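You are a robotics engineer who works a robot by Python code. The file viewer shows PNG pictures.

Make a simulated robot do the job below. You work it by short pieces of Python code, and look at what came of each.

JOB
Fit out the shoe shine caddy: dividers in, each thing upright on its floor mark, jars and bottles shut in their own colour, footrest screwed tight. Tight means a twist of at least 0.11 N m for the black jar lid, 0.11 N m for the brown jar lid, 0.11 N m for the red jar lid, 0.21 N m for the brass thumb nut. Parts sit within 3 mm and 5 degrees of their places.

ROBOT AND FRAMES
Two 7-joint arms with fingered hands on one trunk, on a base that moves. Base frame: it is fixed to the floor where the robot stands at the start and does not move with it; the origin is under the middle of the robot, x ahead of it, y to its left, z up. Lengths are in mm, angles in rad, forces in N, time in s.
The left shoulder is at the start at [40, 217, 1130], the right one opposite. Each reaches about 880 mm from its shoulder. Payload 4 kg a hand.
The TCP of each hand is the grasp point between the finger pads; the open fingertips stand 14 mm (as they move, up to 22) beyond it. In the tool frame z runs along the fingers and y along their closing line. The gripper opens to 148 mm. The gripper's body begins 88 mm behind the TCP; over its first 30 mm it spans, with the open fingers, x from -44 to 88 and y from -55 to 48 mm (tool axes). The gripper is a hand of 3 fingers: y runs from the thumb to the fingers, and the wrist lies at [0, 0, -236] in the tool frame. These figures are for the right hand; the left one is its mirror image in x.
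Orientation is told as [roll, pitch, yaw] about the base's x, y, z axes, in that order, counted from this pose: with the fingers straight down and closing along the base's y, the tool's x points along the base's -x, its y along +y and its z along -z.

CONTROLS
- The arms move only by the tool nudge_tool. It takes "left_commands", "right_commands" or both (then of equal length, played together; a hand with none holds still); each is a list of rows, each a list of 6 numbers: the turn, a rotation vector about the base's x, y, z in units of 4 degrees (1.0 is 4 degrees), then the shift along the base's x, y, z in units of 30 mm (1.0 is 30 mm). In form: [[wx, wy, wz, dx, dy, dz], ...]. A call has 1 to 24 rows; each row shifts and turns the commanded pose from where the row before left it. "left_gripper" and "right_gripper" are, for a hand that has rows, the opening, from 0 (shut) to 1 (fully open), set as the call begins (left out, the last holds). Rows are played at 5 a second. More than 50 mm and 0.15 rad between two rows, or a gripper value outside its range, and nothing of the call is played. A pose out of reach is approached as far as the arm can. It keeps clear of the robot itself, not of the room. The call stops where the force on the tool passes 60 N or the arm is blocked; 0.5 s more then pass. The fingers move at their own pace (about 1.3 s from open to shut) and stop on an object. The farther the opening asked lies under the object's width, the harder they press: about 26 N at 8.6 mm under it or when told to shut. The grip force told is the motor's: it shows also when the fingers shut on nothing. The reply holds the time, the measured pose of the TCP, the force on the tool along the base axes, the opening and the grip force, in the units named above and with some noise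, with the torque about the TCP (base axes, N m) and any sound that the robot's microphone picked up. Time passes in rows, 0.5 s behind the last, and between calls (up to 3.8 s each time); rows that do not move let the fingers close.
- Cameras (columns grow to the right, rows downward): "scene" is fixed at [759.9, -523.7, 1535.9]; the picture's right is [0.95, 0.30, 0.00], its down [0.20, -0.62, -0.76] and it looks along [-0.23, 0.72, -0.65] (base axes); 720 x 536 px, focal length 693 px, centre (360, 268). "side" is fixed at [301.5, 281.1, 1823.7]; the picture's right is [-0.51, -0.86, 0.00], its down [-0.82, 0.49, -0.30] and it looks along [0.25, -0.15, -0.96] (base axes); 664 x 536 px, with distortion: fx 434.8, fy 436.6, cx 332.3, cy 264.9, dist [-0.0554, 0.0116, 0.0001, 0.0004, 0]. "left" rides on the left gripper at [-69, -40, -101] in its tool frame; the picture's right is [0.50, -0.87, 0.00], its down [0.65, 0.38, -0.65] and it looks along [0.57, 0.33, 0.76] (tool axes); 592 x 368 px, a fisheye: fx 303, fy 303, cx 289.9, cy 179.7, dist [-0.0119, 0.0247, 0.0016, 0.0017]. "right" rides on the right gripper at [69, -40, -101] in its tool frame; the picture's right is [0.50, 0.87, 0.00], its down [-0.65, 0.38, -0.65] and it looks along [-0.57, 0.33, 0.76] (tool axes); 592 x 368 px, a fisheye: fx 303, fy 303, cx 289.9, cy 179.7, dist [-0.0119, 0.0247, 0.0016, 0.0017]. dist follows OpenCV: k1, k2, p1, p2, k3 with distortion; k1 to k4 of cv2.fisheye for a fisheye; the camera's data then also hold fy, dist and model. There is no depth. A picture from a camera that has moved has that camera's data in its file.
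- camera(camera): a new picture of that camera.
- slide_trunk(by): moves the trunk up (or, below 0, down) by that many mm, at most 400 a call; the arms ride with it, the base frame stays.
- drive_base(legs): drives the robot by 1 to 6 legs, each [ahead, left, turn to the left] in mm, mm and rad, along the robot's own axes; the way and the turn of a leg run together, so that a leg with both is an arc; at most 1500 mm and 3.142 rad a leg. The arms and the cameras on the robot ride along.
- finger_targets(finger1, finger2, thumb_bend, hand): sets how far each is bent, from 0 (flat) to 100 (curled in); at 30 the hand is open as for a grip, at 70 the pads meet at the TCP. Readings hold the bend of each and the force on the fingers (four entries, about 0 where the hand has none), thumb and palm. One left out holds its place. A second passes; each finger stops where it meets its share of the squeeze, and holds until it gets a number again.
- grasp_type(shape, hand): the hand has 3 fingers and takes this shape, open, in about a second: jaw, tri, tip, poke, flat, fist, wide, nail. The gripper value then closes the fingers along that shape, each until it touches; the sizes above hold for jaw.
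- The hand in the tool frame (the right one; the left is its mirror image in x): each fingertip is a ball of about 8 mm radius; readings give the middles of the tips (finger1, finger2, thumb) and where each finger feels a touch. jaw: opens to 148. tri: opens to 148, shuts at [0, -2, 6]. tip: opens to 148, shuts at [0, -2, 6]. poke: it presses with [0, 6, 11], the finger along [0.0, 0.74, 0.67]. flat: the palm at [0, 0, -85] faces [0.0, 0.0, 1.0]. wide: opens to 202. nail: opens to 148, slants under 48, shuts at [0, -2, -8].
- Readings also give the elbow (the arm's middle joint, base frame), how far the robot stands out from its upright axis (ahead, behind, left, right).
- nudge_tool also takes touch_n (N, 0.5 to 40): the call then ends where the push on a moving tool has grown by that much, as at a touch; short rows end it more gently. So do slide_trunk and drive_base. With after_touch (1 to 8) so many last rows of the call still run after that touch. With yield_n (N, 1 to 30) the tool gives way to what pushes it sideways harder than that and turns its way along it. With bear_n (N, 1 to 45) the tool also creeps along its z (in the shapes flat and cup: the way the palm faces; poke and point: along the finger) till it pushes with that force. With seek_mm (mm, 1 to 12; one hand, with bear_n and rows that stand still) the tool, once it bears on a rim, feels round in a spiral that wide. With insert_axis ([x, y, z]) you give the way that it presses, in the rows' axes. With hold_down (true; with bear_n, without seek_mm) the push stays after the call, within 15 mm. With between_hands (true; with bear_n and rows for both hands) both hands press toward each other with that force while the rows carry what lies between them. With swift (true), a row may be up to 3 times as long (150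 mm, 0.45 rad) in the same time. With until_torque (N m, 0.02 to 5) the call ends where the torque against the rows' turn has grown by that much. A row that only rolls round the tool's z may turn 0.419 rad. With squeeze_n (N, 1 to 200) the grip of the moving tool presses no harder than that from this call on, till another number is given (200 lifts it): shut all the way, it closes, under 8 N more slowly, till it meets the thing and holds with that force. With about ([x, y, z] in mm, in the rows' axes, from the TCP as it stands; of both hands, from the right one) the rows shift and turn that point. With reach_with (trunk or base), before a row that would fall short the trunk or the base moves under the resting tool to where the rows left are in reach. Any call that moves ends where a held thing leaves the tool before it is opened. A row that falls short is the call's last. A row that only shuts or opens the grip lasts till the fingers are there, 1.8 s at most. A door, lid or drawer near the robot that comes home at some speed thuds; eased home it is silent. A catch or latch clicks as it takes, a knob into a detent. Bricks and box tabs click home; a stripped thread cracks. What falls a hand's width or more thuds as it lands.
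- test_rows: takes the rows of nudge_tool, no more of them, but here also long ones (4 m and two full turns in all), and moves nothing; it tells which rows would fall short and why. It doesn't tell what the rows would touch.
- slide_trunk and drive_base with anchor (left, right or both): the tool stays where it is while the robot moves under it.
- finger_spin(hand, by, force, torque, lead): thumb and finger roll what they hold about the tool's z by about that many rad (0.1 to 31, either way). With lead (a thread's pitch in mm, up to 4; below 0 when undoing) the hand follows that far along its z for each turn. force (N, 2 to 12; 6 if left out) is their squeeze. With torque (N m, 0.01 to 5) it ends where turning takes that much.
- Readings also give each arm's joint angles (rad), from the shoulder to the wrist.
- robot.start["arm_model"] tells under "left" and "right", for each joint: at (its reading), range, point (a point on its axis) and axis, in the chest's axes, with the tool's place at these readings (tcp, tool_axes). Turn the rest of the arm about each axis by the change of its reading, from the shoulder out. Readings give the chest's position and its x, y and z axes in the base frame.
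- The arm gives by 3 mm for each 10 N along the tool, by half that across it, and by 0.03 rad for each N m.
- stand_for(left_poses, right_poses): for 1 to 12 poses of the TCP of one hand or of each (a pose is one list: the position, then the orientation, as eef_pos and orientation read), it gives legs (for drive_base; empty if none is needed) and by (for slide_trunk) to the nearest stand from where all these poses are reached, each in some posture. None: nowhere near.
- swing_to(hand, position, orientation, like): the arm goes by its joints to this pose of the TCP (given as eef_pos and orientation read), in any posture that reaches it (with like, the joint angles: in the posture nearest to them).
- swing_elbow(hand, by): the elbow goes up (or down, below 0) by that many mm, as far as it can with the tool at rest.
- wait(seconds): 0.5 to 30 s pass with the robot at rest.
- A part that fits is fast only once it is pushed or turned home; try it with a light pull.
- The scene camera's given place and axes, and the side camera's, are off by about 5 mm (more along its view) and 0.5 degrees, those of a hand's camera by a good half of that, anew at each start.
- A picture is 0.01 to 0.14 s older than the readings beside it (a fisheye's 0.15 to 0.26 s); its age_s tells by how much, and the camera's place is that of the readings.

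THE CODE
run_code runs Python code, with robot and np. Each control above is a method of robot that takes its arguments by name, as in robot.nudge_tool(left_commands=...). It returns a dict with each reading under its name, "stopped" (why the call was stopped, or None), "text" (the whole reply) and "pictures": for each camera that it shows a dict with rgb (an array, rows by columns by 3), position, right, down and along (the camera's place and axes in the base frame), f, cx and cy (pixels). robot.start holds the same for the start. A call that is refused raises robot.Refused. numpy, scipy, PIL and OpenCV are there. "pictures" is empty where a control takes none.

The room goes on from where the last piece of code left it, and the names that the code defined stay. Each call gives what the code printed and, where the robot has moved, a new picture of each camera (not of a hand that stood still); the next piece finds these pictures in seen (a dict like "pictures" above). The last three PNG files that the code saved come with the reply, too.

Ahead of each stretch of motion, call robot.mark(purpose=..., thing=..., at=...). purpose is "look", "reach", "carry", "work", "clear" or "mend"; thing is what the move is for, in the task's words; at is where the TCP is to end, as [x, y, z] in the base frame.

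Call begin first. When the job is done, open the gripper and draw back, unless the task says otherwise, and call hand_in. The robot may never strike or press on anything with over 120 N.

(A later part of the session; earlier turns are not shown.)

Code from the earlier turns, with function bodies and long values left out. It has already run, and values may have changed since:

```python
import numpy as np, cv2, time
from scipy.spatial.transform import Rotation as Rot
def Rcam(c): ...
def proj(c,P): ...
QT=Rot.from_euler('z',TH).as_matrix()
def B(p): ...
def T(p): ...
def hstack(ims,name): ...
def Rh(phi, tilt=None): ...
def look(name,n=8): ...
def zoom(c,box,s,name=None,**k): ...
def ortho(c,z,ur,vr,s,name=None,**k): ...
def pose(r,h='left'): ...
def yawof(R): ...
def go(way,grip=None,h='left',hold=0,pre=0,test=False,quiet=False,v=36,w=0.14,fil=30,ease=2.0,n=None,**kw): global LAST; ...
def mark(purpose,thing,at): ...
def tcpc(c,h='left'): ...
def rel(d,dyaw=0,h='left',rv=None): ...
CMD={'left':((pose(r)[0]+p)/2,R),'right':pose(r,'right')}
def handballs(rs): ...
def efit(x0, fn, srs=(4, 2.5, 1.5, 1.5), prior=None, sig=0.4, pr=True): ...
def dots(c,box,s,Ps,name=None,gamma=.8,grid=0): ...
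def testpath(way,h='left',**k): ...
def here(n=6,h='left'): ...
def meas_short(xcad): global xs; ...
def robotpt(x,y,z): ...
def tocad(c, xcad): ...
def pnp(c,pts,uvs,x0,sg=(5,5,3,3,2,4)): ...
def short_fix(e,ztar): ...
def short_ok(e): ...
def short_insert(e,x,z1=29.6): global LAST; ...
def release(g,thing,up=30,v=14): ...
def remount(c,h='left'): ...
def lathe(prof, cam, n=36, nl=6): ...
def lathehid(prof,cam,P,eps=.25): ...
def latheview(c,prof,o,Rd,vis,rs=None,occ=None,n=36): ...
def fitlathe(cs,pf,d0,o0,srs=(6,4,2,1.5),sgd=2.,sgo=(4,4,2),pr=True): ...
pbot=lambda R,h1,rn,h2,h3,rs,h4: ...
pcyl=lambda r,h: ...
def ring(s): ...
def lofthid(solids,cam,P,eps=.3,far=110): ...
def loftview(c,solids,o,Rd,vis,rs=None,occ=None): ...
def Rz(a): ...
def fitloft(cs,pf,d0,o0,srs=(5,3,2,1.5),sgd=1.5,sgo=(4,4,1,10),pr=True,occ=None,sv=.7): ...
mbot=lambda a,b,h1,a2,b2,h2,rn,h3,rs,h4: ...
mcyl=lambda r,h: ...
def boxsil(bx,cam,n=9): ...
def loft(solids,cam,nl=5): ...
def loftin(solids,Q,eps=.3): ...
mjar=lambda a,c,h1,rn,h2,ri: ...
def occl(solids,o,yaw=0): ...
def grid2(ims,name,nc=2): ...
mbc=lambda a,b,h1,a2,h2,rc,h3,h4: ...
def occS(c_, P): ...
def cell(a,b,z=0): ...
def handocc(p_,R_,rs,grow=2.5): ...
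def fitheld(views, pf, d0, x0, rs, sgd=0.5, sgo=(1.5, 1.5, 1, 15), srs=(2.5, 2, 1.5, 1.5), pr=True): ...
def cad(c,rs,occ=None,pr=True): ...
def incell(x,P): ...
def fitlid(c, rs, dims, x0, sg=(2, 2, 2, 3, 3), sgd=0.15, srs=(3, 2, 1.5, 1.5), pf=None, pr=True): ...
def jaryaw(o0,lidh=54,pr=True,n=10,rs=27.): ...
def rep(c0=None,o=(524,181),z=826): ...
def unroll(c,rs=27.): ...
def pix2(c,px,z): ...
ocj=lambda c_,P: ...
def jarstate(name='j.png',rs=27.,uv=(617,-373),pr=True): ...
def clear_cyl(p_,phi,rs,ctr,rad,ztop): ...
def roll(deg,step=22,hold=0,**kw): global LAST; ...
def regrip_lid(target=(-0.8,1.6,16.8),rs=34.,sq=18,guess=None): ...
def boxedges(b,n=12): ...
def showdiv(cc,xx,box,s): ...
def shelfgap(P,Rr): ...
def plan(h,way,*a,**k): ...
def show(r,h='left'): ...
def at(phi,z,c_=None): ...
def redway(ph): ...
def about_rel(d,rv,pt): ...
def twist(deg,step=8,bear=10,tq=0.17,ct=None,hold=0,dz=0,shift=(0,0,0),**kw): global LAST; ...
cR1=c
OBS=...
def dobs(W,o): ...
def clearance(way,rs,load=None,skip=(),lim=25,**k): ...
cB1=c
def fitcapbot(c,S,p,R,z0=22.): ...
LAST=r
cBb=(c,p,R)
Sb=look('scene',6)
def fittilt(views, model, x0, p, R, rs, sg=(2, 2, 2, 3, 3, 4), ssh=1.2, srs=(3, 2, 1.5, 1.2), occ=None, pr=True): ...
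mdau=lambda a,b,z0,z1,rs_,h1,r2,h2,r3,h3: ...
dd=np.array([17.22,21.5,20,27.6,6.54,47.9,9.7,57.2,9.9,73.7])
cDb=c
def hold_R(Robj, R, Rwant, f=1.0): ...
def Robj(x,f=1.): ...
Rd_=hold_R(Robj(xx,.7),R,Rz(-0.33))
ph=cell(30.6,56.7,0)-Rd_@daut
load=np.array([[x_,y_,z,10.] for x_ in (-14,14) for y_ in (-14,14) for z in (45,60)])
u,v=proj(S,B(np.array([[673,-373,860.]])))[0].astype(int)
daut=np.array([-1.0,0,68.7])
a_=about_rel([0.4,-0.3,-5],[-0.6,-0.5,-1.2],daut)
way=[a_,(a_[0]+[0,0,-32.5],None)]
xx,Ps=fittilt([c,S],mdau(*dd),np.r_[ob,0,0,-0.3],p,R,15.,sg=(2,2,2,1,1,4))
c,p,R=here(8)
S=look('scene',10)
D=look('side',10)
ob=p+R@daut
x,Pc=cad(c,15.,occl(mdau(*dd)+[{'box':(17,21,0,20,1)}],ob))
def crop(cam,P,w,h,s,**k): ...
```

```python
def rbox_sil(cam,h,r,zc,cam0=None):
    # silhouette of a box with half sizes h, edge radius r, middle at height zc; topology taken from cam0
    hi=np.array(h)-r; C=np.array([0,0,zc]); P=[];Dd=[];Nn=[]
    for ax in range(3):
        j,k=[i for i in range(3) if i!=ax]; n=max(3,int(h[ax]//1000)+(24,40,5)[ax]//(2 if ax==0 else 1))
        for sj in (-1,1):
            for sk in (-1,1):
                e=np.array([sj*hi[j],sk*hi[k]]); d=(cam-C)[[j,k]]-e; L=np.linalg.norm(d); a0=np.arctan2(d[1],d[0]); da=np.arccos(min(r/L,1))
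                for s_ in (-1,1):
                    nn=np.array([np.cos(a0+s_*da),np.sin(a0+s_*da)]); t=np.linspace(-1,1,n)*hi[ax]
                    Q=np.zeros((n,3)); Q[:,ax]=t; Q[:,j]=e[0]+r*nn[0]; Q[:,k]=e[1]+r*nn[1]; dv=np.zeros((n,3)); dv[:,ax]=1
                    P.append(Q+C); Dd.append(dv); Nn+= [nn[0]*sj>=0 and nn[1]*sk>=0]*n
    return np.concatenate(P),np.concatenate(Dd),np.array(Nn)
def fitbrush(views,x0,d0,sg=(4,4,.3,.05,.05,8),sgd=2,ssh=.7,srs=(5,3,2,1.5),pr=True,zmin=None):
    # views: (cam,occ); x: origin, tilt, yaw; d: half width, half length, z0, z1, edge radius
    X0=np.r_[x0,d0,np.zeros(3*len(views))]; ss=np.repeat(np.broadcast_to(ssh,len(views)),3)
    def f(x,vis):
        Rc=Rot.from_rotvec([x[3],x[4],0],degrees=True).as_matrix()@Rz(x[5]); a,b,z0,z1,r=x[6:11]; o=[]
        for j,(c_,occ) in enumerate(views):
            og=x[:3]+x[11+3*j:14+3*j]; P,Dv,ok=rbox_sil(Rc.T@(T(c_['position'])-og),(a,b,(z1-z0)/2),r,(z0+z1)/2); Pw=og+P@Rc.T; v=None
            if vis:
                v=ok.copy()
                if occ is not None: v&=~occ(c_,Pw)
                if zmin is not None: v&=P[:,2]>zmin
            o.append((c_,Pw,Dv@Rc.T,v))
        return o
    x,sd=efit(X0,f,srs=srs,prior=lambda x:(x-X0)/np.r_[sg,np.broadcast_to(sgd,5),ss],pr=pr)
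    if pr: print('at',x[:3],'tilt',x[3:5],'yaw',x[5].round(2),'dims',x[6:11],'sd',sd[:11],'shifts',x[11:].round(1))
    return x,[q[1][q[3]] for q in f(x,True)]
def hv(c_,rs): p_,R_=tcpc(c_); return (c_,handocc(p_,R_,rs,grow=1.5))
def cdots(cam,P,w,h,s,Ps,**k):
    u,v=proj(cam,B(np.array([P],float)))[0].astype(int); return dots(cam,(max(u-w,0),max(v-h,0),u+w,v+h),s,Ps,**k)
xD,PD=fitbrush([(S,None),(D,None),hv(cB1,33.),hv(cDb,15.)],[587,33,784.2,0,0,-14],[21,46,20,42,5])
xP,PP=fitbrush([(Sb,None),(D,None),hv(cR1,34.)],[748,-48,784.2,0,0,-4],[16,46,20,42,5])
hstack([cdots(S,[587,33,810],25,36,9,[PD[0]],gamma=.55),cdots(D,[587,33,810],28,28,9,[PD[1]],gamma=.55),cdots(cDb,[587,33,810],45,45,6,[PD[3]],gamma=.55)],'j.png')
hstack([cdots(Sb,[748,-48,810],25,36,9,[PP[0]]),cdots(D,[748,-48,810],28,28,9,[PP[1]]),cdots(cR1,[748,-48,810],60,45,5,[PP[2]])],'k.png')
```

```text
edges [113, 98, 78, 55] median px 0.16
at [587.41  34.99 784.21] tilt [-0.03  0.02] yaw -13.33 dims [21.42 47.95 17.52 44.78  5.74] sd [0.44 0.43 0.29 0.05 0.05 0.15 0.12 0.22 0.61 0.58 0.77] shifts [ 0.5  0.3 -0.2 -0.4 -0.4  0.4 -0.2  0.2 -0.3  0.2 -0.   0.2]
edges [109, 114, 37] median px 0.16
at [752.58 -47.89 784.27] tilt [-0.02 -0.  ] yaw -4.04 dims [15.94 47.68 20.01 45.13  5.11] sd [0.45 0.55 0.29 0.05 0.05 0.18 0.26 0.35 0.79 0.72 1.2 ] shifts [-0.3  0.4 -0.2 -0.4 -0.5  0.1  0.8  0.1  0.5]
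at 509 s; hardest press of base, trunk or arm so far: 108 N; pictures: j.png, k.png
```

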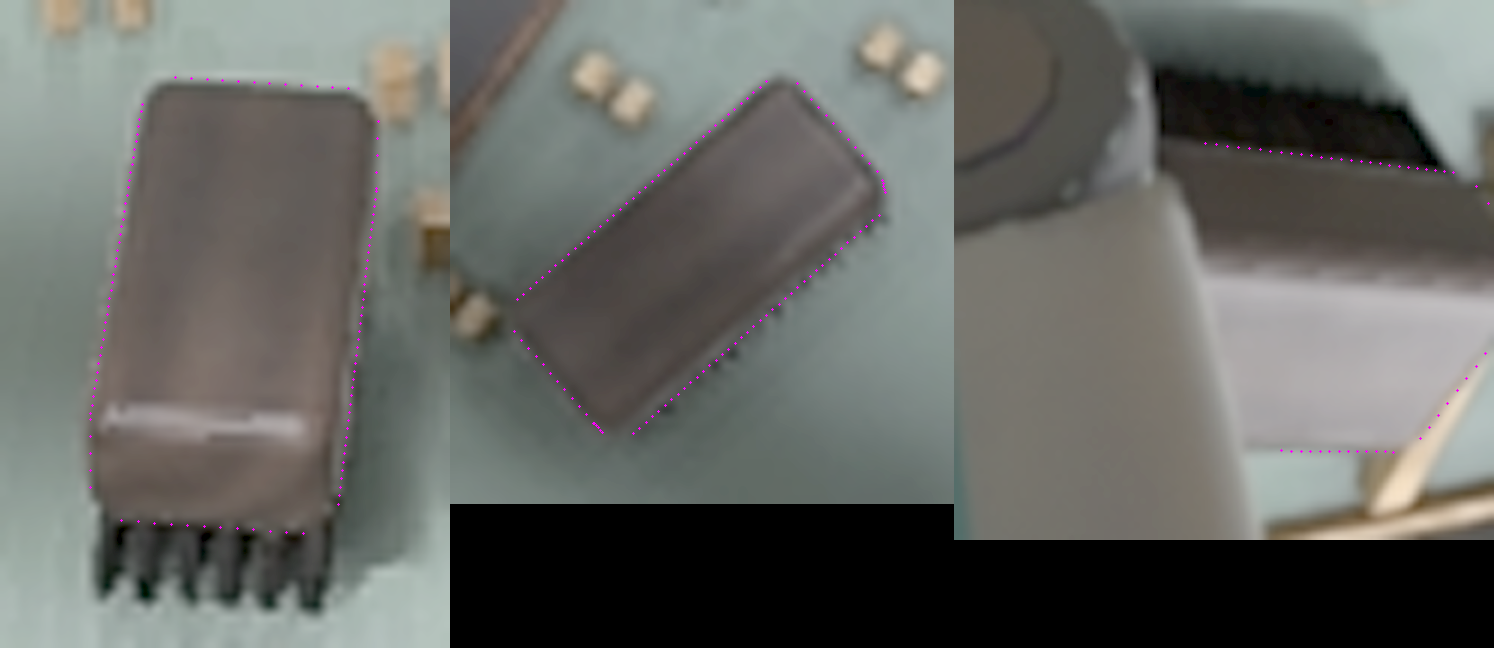

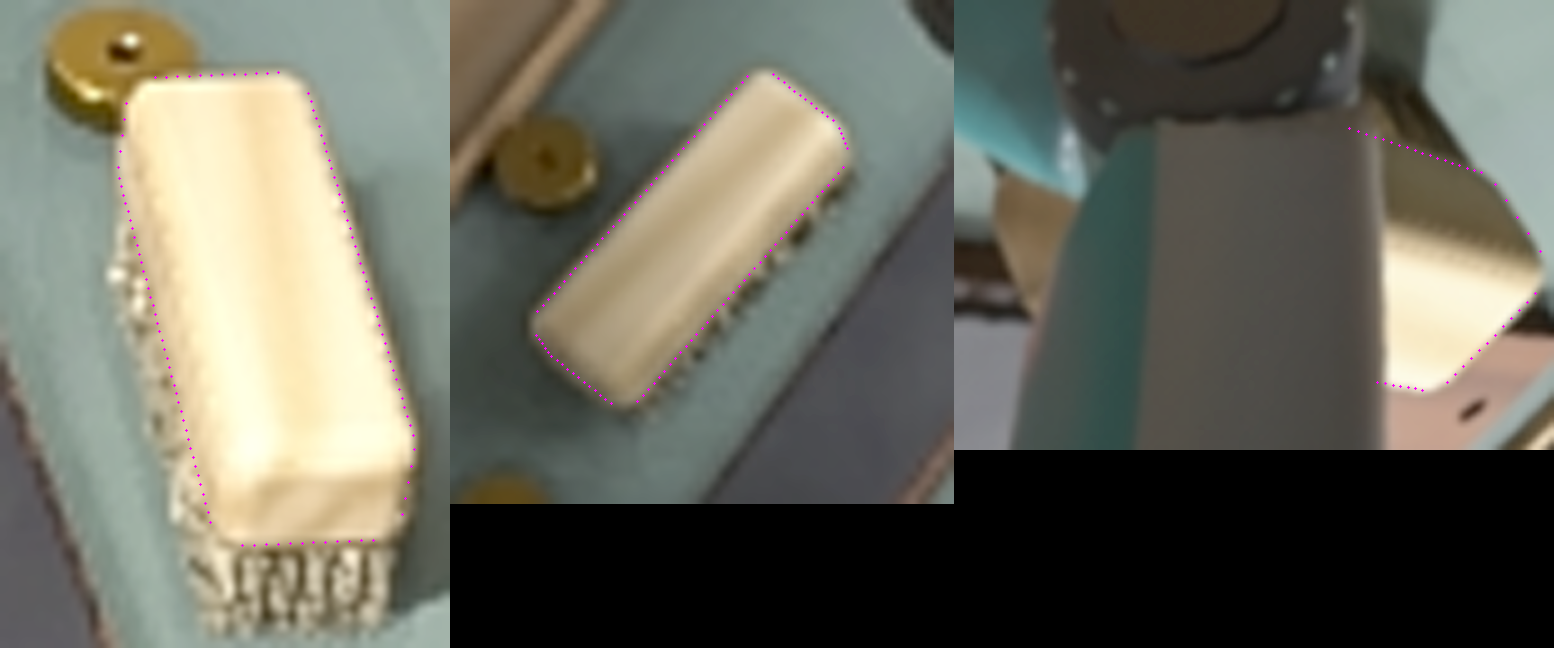

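```python
def cambox(c_,dims):
    o=T(c_['position']); Rc=QT.T@Rcam(c_).T; (x0,x1),(y0,y1),(z0,z1)=dims; P=[]
    for t in np.linspace(0,1,12):
        for y in (y0,y1):
            for z in (z0,z1): P.append([x0+(x1-x0)*t,y,z])
        for x_ in (x0,x1):
            for z in (z0,z1): P.append([x_,y0+(y1-y0)*t,z])
            for y in (y0,y1): P.append([x_,y,z0+(z1-z0)*t])
    return o+np.array(P)@Rc.T,o[None]
ims=[]
for c_,S_ in ((c,S),(cBb[0],Sb)):
    P,o=cambox(c_,((-13,13),(-13,13),(-26,0))); ims.append(cdots(S_,o[0],35,35,10,[P,o]))
hstack(ims,'j.png')
CMD['left']=((p+pose(LAST)[0])/2,R); p0=CMD['left'][0]
testpath([([p0[0],p0[1],930],None),([715,-250,955],Rh(-50)),([765,-24,860],Rh(-94,[-5,0,0])),([767,-24,829],None)])
print(robot.test_rows(left_commands=plan('left',[([p0[0],p0[1],930],None),([715,-250,955],Rh(-50)),([765,-24,860],Rh(-94,[-5,0,0])),([767,-24,829],None)],v=120,w=.45,fil=0,ease=0)[0])['text'])
```

```text
Traceback (most recent call last):
  File "code223", line 15, in <module>
    testpath([([p0[0],p0[1],930],None),([715,-250,955],Rh(-50)),([765,-24,860],Rh(-94,[-5,0,0])),([767,-24,829],None)])
    ~~~~~~~~^^^^^^^^^^^^^^^^^^^^^^^^^^^^^^^^^^^^^^^^^^^^^^^^^^^^^^^^^^^^^^^^^^^^^^^^^^^^^^^^^^^^^^^^^^^^^^^^^^^^^^^^^^^
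  File "code40", line 3, in testpath
    rows,_=plan(h,way,v=120,w=0.45,fil=0,ease=0); t=robot.test_rows(**{h+'_commands':rows[:24]})['text'].split('\n')[0]; print(len(rows),t)
           ~~~~^^^^^^^^^^^^^^^^^^^^^^^^^^^^^^^^^
  File "code154", line 9, in plan
    if bad.any(): raise RuntimeError('shelf: wrist centre only %.0f mm from it at %s'%(g[bad].min(),Pp[bad][g[bad].argmin()]))
                  ^^^^^^^^^^^^^^^^^^^^^^^^^^^^^^^^^^^^^^^^^^^^^^^^^^^^^^^^^^^^^^^^^^^^^^^^^^^^^^^^^^^^^^^^^^^^^^^^^^^^^^^^^^^^
RuntimeError: shelf: wrist centre only 77 mm from it at [ 747.24 -104.28  893.75]
at 509 s; hardest press of base, trunk or arm so far: 108 N; pictures: j.png
```

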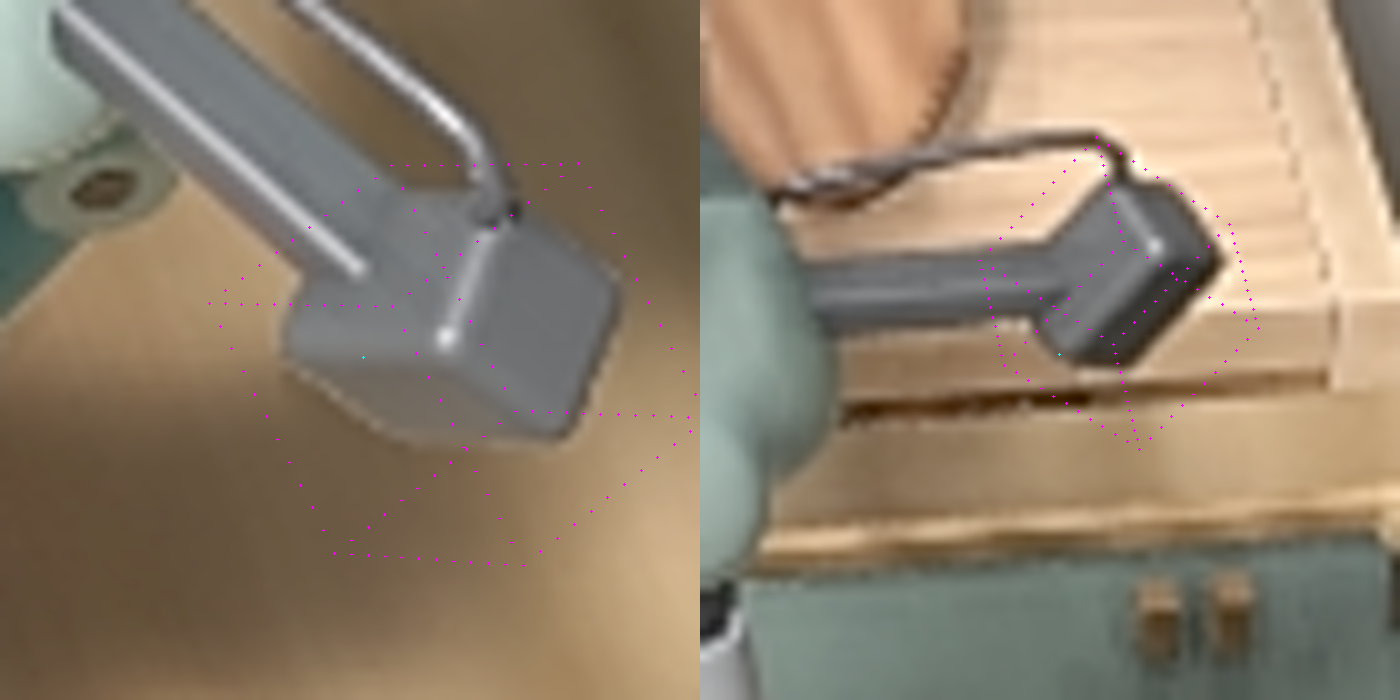

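```python
CAMB=np.array([np.r_[np.array([-69,-40,-101])-np.array([.57,.33,.76])*t,11] for t in (8,19)]+[[-50,-29,-112,8],[-0,0,-125,45]])
def clearance(way,rs,load=None,skip=(),lim=25,**k):
    k=dict(k); k.update(v=6,w=0.03); rows,(Pp,Rr)=plan('left',way,**k); clear_poses(Pp,Rr,rs,load,skip,lim)
def clear_poses(Pp,Rr,rs,load=None,skip=(),lim=25):
    Pp=np.array(Pp,float); Rr=np.array(Rr); Bl=np.r_[handballs(rs),CAMB]
    if load is not None: Bl=np.r_[Bl,load]
    W=(Pp[:,None,:]+np.einsum('nij,kj->nki',Rr,Bl[:,:3])); out={}
    for n_,o in OBS.items():
        if n_ in skip: continue
        d_=dobs(W.reshape(-1,3),o).reshape(W.shape[:2])-Bl[:,3]; i=d_.min(1).argmin()
        if d_.min()<lim: out[n_]=(round(float(d_.min()),1),Pp[i].round().tolist())
    print('shelf %.0f'%shelfgap(Pp,Rr).min(),out)
OBS['dauber']=('c',cell(30.6,56.7)[:2],10.5,867)
OBS['tabL']=('b',cell(6,-91.7)[:2],(2,13),-.33,837.2); OBS['tabX']=('b',cell(-24.5,-34.9)[:2],(12.5,2),-.33,837.2)
OBS['divL']=('b',cell(6,0)[:2],(2,146),-.33,821.6); OBS['wallF']=('b',cell(57.5,0)[:2],(4.7,155),-.33,821.6); OBS['wallN']=('b',cell(-57.5,0)[:2],(4.7,155),-.33,821.6)
OBS['pale']=('b',xP[:2],(16,47.7),xP[5],829.3); OBS['dark']=('b',xD[:2],(21.4,47.9),xD[5],829.1)
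for rs in ([15,15,35],[23,23,40]):
    clear_poses([cell(30.6+16+5.3-7.5,-66,45)],[Rh(-90.33)],rs,lim=15)
way=[([p0[0],p0[1],905],None),([700,-340,945],Rh(-35)),([716,-240,945],Rh(-50)),([722,-150,900],Rh(-70)),([765,-30,862],Rh(-94)),([767,-24,829],None)]
print(robot.test_rows(left_commands=plan('left',way,v=120,w=.45,fil=0,ease=0)[0])['text'])
```

```text
shelf 159 {'studR': (1.5, [686.0, -496.0, 837.0]), 'greenb': (5.0, [686.0, -496.0, 837.0]), 'tabL': (3.7, [686.0, -496.0, 837.0]), 'divL': (-1.0, [686.0, -496.0, 837.0]), 'wallF': (0.9, [686.0, -496.0, 837.0])}
shelf 159 {'studR': (1.5, [686.0, -496.0, 837.0]), 'greenb': (4.8, [686.0, -496.0, 837.0]), 'tabL': (3.7, [686.0, -496.0, 837.0]), 'divL': (-1.7, [686.0, -496.0, 837.0]), 'wallF': (0.5, [686.0, -496.0, 837.0])}
every row is in reach
left fingertips at the last pose, as now bent (base frame): [[717.0, 294.0, 823.0], [708.0, 318.0, 823.0], [692.0, 297.0, 823.0]]
at 509 s; hardest press of base, trunk or arm so far: 108 N; pictures: scene, side
```

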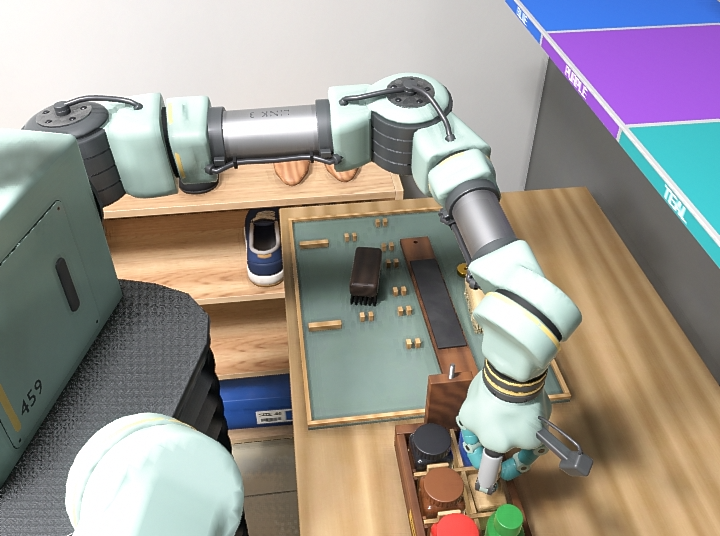

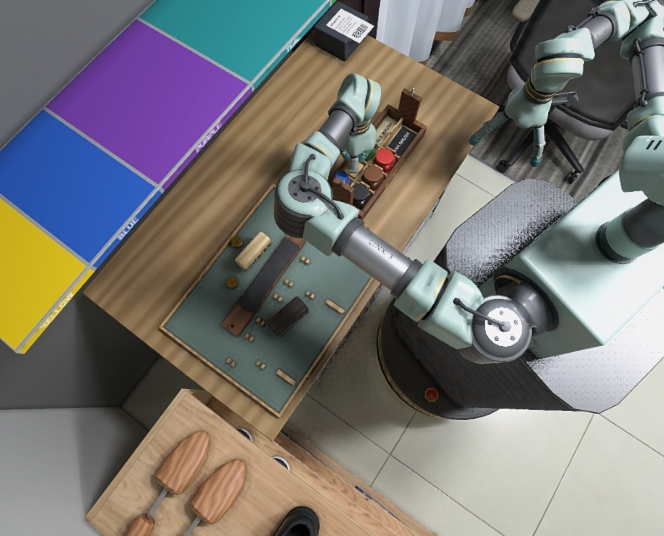

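```python
RPc=Rh(-90.33,[-2.5,2,0])
for rs in ([15,15,35],[23,23,40]): clear_poses([cell(30.6+16+5.3-7.5,-66,45.5)],[RPc],rs,lim=15)
RP=Rz(xP[5]+0.33)@RPc; offP=np.array([16+5.3-7.5,25.3,45.3]); pP=xP[:3]+Rz(xP[5])@offP; print(pP)
way=[([p0[0],p0[1],905],None),([702,-340,945],Rh(-35)),([714,-240,945],Rh(-50)),([716,-150,895],Rh(-70)),([pP[0]-3,pP[1]-8,862],RP),([pP[0],pP[1],849],None)]
clearance(way,[30,30,43],fil=12,lim=20)
print(plan('left',way,fil=12,v=40)[1][0].round())
```

```text
shelf 153 {'studR': (9.1, [686.0, -496.0, 838.0]), 'greenb': (5.0, [686.0, -496.0, 838.0]), 'tabL': (3.4, [686.0, -496.0, 838.0]), 'divL': (0.7, [686.0, -496.0, 838.0]), 'wallF': (0.6, [686.0, -496.0, 838.0])}
shelf 153 {'studR': (9.1, [686.0, -496.0, 838.0]), 'greenb': (4.9, [686.0, -496.0, 838.0]), 'tabL': (3.4, [686.0, -496.0, 838.0]), 'divL': (0.2, [686.0, -496.0, 838.0]), 'wallF': (-0.3, [686.0, -496.0, 838.0])}
[768.13 -23.63 829.57]
shelf 86 {'pale': (8.0, [768.0, -24.0, 849.0]), 'postL': (17.8, [714.0, -236.0, 942.0]), 'green': (8.8, [672.0, -372.0, 863.0]), 'greenb': (-2.8, [672.0, -372.0, 863.0]), 'black': (16.5, [672.0, -372.0, 863.0]), 'brown': (17.5, [672.0, -372.0, 863.0]), 'red': (9.6, [672.0, -372.0, 863.0]), 'blue': (7.4, [672.0, -372.0, 863.0]), 'blueb': (5.0, [672.0, -372.0, 863.0]), 'dauber': (10.1, [672.0, -372.0, 865.0])}
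[[ 672. -372.  863.]
 [ 672. -372.  876.]
 [ 673. -371.  901.]
 [ 689. -354.  928.]
 [ 704. -326.  945.]
 [ 708. -289.  945.]
 [ 713. -252.  945.]
 [ 714. -218.  933.]
 [ 715. -185.  914.]
 [ 717. -152.  897.]
 [ 729. -119.  886.]
 [ 743.  -85.  877.]
 [ 757.  -52.  868.]
 [ 765.  -31.  859.]
 [ 768.  -24.  849.]]
at 509 s; hardest press of base, trunk or arm so far: 108 N; pictures: none, as the robot has not moved
```

```python
bend=lambda r_: float(30+(82-r_)/1.85)
def fing(rf,rt):
    global LAST
    r=robot.finger_targets(finger1=bend(rf),finger2=bend(rf),thumb_bend=bend(rt),hand='left'); LAST=r; show(r); print('   bend',r['left_bend']); return r
mark('clear','dauber',[p0[0],p0[1],905])
fing(30,43)
mark('reach','pale brush',pP)
go(way,fil=12,v=40,hold=4)
c,p,R=here(8); S=look('scene',8); D=look('side',8)
dP=xP[6:11].copy()
x2,PP=fitbrush([hv(c,[30,30,43]),(S,handocc(p,R,[30,30,43]))],xP[:6],dP,sgd=.5,ssh=[.05,1.2])
print('tcp in brush frame',Rz(-x2[5])@(p-x2[:3]),'want',offP)
hstack([dots(c,(130,0,450,260),3,[PP[0]]),cdots(S,[752,-48,820],35,40,9,[PP[1]])],'j.png')
```

```text
t 509.9 uvz [ 672.3  -372.64  862.8 ] yaw -30.96 tilt [-0.27 -0.44] F [-0.71 -0.11  0.6 ] M [-0.01  0.02  0.  ] open 48.5 grip 0.0 STOP: None
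   ff [0.0, 0.0, 0.0, 0.0, 0.0, 0.0] tips [[-25.7, 14.6, 5.9], [25.9, 14.7, 6.2], [-0.1, -42.9, 5.9]] q [1.639, 0.368, -1.792, 1.541, -1.986, 1.632, -1.14] elbow [ 608. -100. 1155.]
   bend [58.0, 58.0, 51.0]
t 514.1 uvz [764.41 -31.5  856.8 ] yaw -93.75 tilt [-2.15 -2.15] F [ 0.87 -0.74  0.2 ] M [ 0.05 -0.    0.02] open 48.7 grip 0.0 STOP: None
   ff [0.0, 0.0, 0.0, 0.1, 0.0, 0.1] tips [[-25.7, 14.6, 5.9], [25.9, 14.7, 6.2], [-0.1, -42.9, 5.9]] q [1.937, 0.93, -2.358, 1.403, -1.574, 1.354, -2.997] elbow [ 543.  103. 1202.]
    ['left hand out of reach, approached as far as the arm can: row 14 (row 14: joint 7 at its end (1 is at the shoulder); short by 11.0 mm and 0.0 rad)', "left joints allow a turn about the tool's z of: [0.0, -5.934]"]
cam tcp [765.18 -30.26 856.8 ] yaw -93.84 tilt [-2.2  -2.27]
edges [94, 107] median px 0.13
at [751.75 -49.32 784.42] tilt [-0.02  0.  ] yaw -4.22 dims [16.33 47.38 20.28 45.28  5.5 ] sd [0.13 0.36 0.29 0.05 0.05 0.08 0.09 0.31 0.44 0.43 0.44] shifts [ 0.  -0.   0.  -0.1  0.8  0.2]
tcp in brush frame [11.99 19.99 72.38] want [13.8 25.3 45.3]
at 514 s; hardest press of base, trunk or arm so far: 108 N; pictures: scene, left, side, j.png
```

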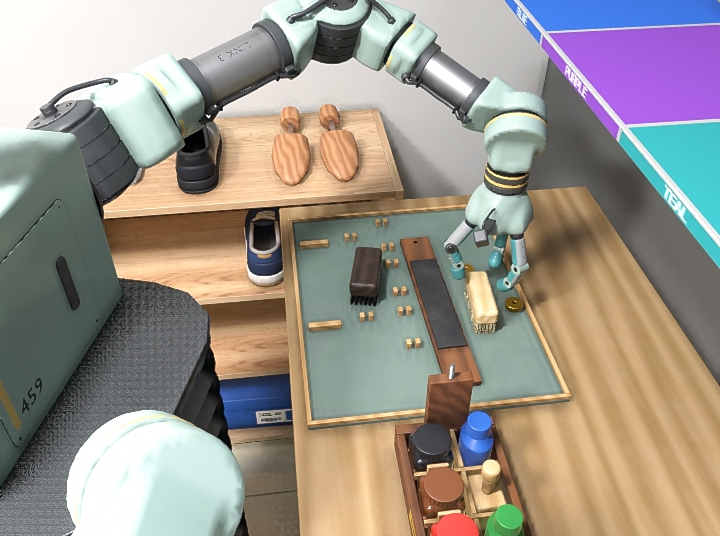

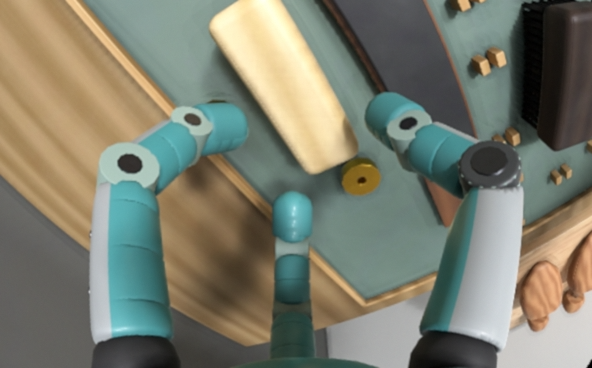

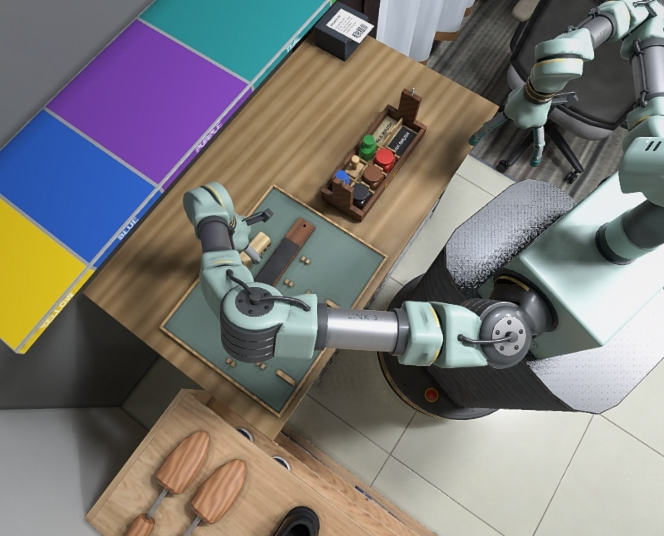

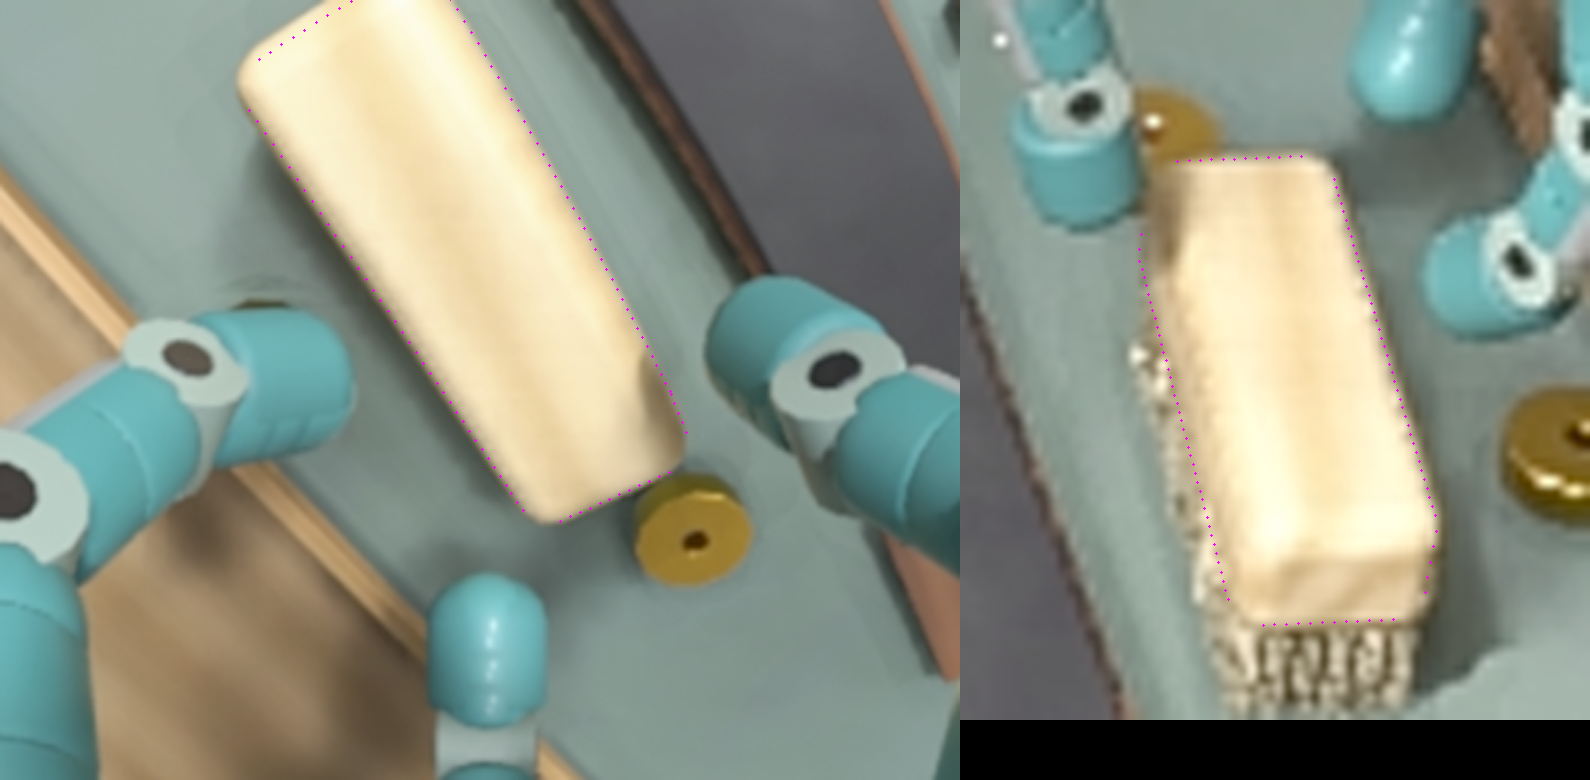

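```python
cP1=c
print(LAST['text'][-700:])
t=robot.test_rows(left_commands=[[0.]*6]); print(t['text'])
print([B(p+R@np.array(q)).round(1) for q in LAST['left_fingertips']])
CMD['left']=((p+pose(LAST)[0])/2,R)
RP=Rz(-4.15+0.33)@RPc; pP=x2[:3]+Rz(-4.15)@np.array([14.1,25.0,45.1])
print(robot.test_rows(left_commands=plan('left',[(pP+[0,0,15],RP),(pP,None)],v=12,fil=0,ease=0)[0])['text'])
print(robot.start['arm_model']['left'])
```

```text
0
right_finger_force: 0.2
right_shape: jaw
right_bend: [30.0, 30.0, 30.0]
right_finger forces: [0.0, 0.0, 0.0, 0.0, 0.1, 0.0]
right_fingertips: [[71.1, 41.1, 6.0], [-71.0, 41.0, 5.6], [0.2, -82.1, 6.0]]
right_joint angles: [1.651, 0.864, -1.377, 2.475, -2.049, 2.079, 1.972]
right_elbow: [609.3, -632.8, 1160.4]
left joints allow a turn about the tool's z of: [0.0, -5.934]
trunk travel left (down, up): [-307.0, 199.0]
robot x, y, heading: [253.2, -204.4, 0.134]
stands out: [574.0, 276.0, 573.0, 543.0]
chest position: [255.3, -202.3, 1135.8]
chest axes: [[0.9909, 0.1344, -0.0042], [-0.1344, 0.9909, -0.0006], [0.004, 0.0012, 1.0]]
hardest press of base, trunk or arm so far: 108 N
stops so far: 1
every row is in reach
left fingertips at the last pose, as now bent (base frame): [[730.0, 277.0, 852.0], [711.0, 325.0, 849.0], [666.0, 280.0, 852.0]]
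[array([729.1, 276.9, 851.5]), array([710.5, 325. , 849. ]), array([666.2, 280.1, 852.4])]
every row is in reach
left fingertips at the last pose, as now bent (base frame): [[730.0, 283.0, 824.0], [712.0, 332.0, 822.0], [667.0, 287.0, 825.0]]
{'at': [-0.33912, 2.35358, 0.17541, 1.63345, -1.29591, 1.56434, -1.85773], 'range': [[-1.15192, 2.96706], [-0.40143, 2.56563], [-2.56563, 2.56563], [0.03491, 2.51327], [-2.86234, 2.86234], [-2.86234, 2.86234], [-3.00197, 3.00197]], 'point': [[35.5, 144.8, 1.2], [35.5, 214.9, 1.3], [61.0, 292.5, 74.4], [149.4, 469.8, 238.7], [243.0, 476.0, 236.2], [423.3, 444.5, 189.2], [423.7, 444.6, 134.2]], 'axis': [[0.0, -1.0, -0.0015], [0.9443, 0.0005, -0.329], [-0.232, -0.708, -0.667], [-0.0648, 0.6954, -0.7157], [-0.9542, 0.1668, 0.2485], [-0.2489, 0.8294, 0.5001], [-0.0072, -0.002, 1.0]], 'slides': [False, False, False, False, False, False, False], 'tcp': [425.0, 445.0, -46.4], 'tool_axes': [[-1.0, -0.0003, -0.0072], [-0.0003, 1.0, 0.002], [0.0072, 0.002, -1.0]]}
at 514 s; hardest press of base, trunk or arm so far: 108 N; pictures: scene, side
```

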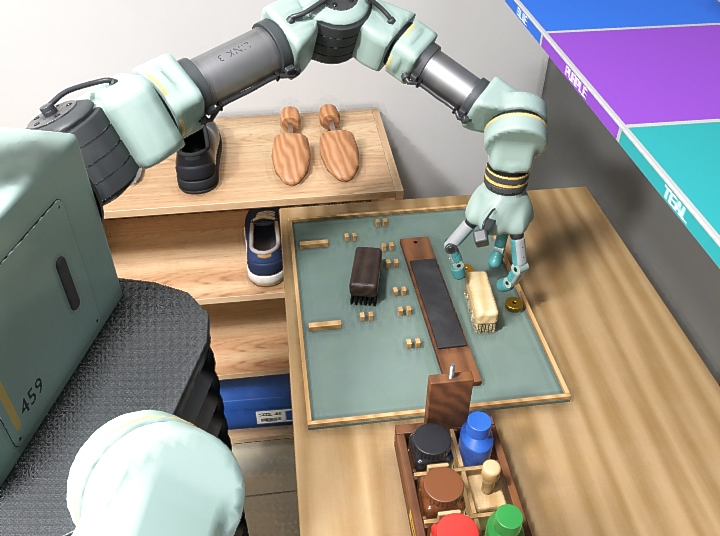

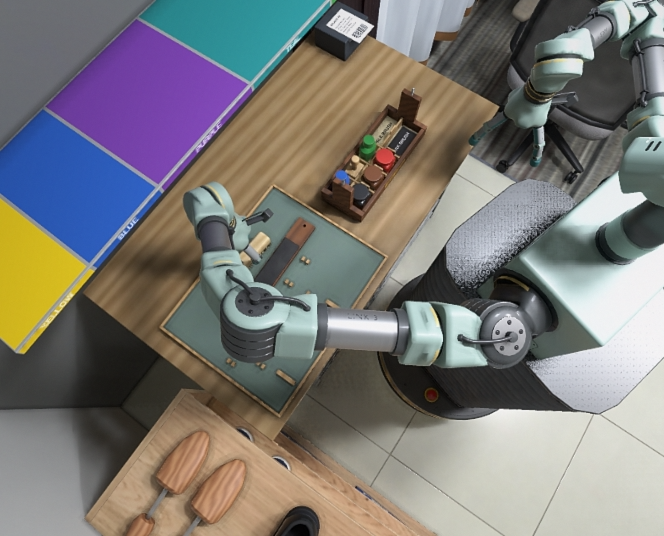

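```python
RP=Rz(-3.8+0.33)@RPc
go([(pP+[0,0,17],RP),(pP,None)],v=6,fil=2,ease=1,touch_n=2.5,hold=2)
c,p,R=here(8); S=look('scene',8)
dP=np.array([16.2,47.4,20.3,45.2,5.4])
x2,PP=fitbrush([hv(c,[30,30,43]),(S,handocc(p,R,[30,30,43]))],x2[:6],dP,sgd=.2,ssh=[.05,1.2])
print('tcp in brush frame',Rz(-x2[5])@(p-x2[:3]),'want',offP)
hstack([dots(c,(130,0,450,260),3,[PP[0]]),cdots(S,[752,-48,820],35,40,9,[PP[1]])],'j.png')
```

```text
t 515.1 uvz [767.61 -25.82 850.2 ] yaw -93.35 tilt [-1.69 -2.48] F [ 0.41 -0.3  -0.4 ] M [-0.    0.01 -0.02] open 48.7 grip 0.1 STOP: None
   ff [0.0, 0.0, 0.0, 0.0, 0.0, 0.0] tips [[-25.7, 14.6, 5.9], [25.9, 14.7, 6.2], [-0.1, -42.9, 5.9]] q [1.89, 0.953, -2.299, 1.389, -1.618, 1.367, -2.997] elbow [ 539.  107. 1191.]
    ['left hand out of reach, approached as far as the arm can: row 3 (row 3: joint 7 at its end (1 is at the shoulder); short by 5.0 mm and 0.0 rad)', "left joints allow a turn about the tool's z of: [0.0, -5.934]"]
cam tcp [768.11 -24.18 849.24] yaw -93.24 tilt [-1.74 -2.36]
edges [95, 104] median px 0.15
at [752.21 -47.84 784.57] tilt [-0.02  0.01] yaw -3.87 dims [16.02 47.47 20.33 45.24  5.45] sd [0.09 0.15 0.25 0.05 0.05 0.08 0.05 0.12 0.18 0.19 0.18] shifts [ 0.   0.   0.  -0.  -0.  -0.5]
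tcp in brush frame [14.27 24.67 64.67] want [13.8 25.3 45.3]
at 515 s; hardest press of base, trunk or arm so far: 108 N; pictures: scene, left, side, j.png
```

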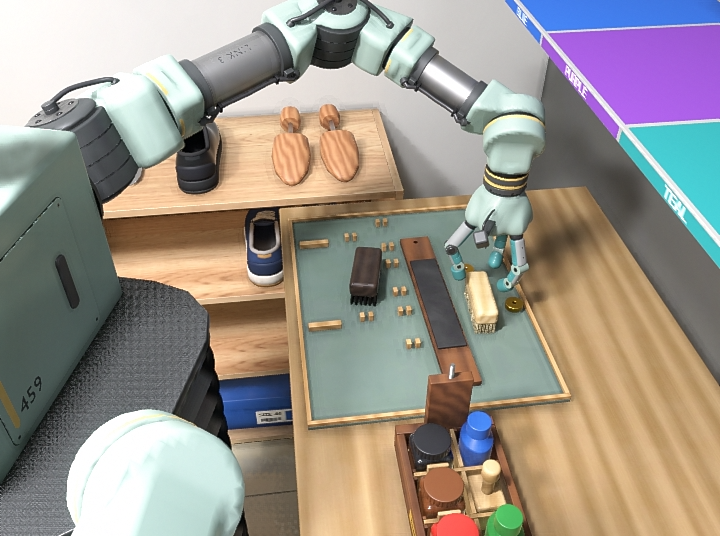

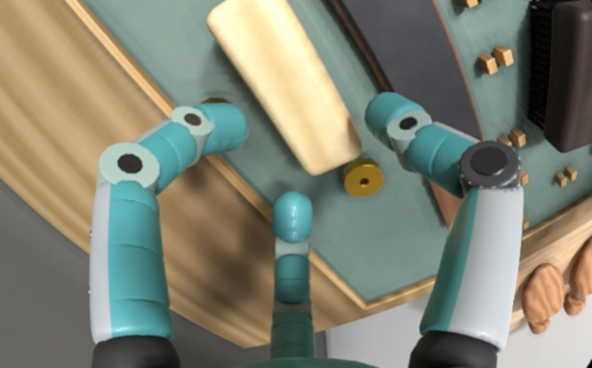

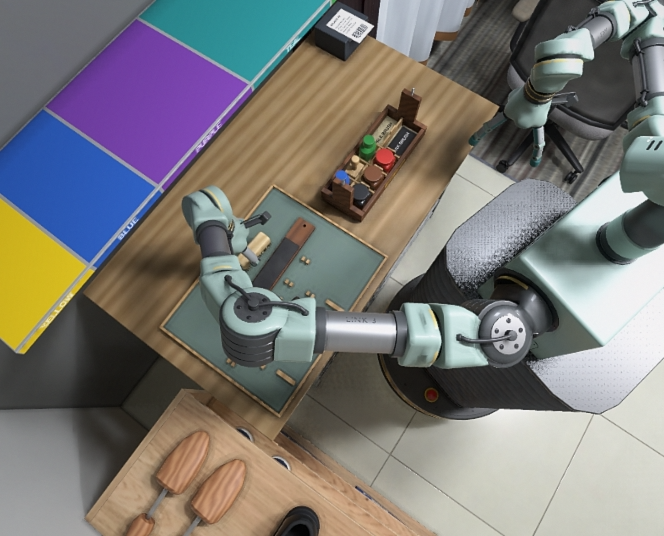

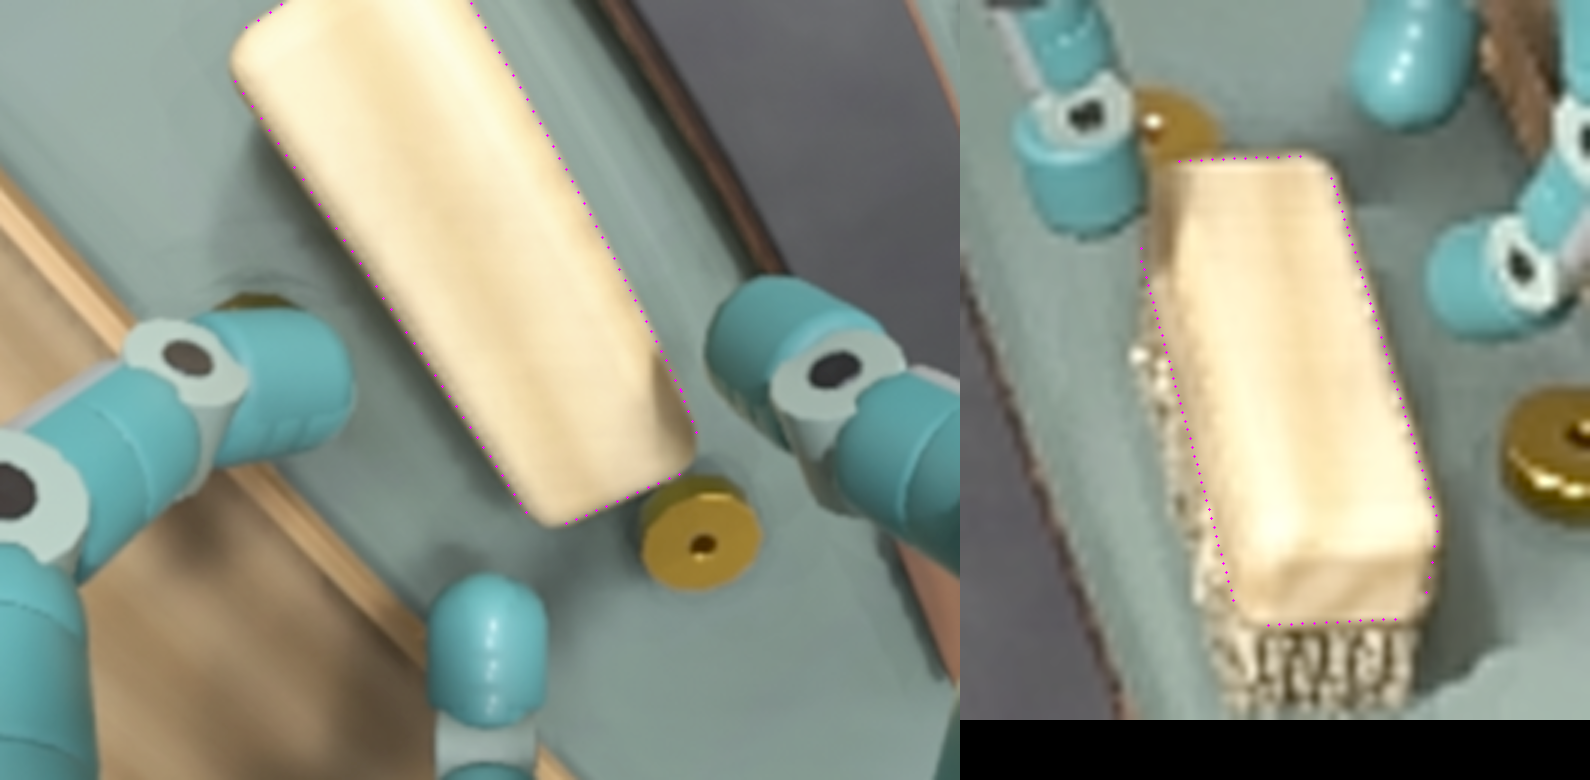

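```python
CMD['left']=((p+pose(LAST)[0])/2,R)
RP=Rh(-92.6,[-2.4,1.2,0]); p0=CMD['left'][0]
go([(p0+[-0.3,0.2,-9],RP),(p0+[-0.3,0.2,-19.3],None)],v=5,fil=0,ease=1,touch_n=2.5,hold=2)
c,p,R=here(8); S=look('scene',8)
x2,PP=fitbrush([hv(c,[30,30,43]),(S,handocc(p,R,[30,30,43]))],x2[:6],dP,sgd=.2,ssh=[.05,1.2])
print('tcp in brush frame',Rz(-x2[5])@(p-x2[:3]),'want',offP)
hstack([dots(c,(130,0,450,260),3,[PP[0]]),cdots(S,[752,-48,820],35,40,9,[PP[1]])],'j.png')
```

```text
t 516.6 uvz [767.76 -24.79 830.1 ] yaw -92.84 tilt [-1.21 -2.52] F [ 0.76  0.2  -0.3 ] M [-0.04  0.01  0.  ] open 48.7 grip 0.0 STOP: None
   ff [0.1, 0.0, 0.0, 0.0, 0.0, 0.1] tips [[-25.7, 14.6, 5.9], [25.9, 14.7, 6.2], [-0.1, -42.9, 5.9]] q [1.833, 0.969, -2.241, 1.395, -1.662, 1.354, -2.967] elbow [ 543.  112. 1174.]
    ["left joints allow a turn about the tool's z of: [0.0, -5.934]"]
cam tcp [767.6  -25.12 830.91] yaw -92.89 tilt [-1.31 -2.4 ]
edges [95, 101] median px 0.16
at [751.46 -49.66 785.12] tilt [0.   0.01] yaw -4.07 dims [16.15 47.6  20.44 45.3   5.44] sd [0.09 0.16 0.24 0.05 0.05 0.07 0.06 0.13 0.18 0.18 0.19] shifts [-0.  -0.   0.   0.3  0.8 -0.2]
tcp in brush frame [14.35 25.63 45.79] want [13.8 25.3 45.3]
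at 517 s; hardest press of base, trunk or arm so far: 108 N; pictures: scene, left, side, j.png
```

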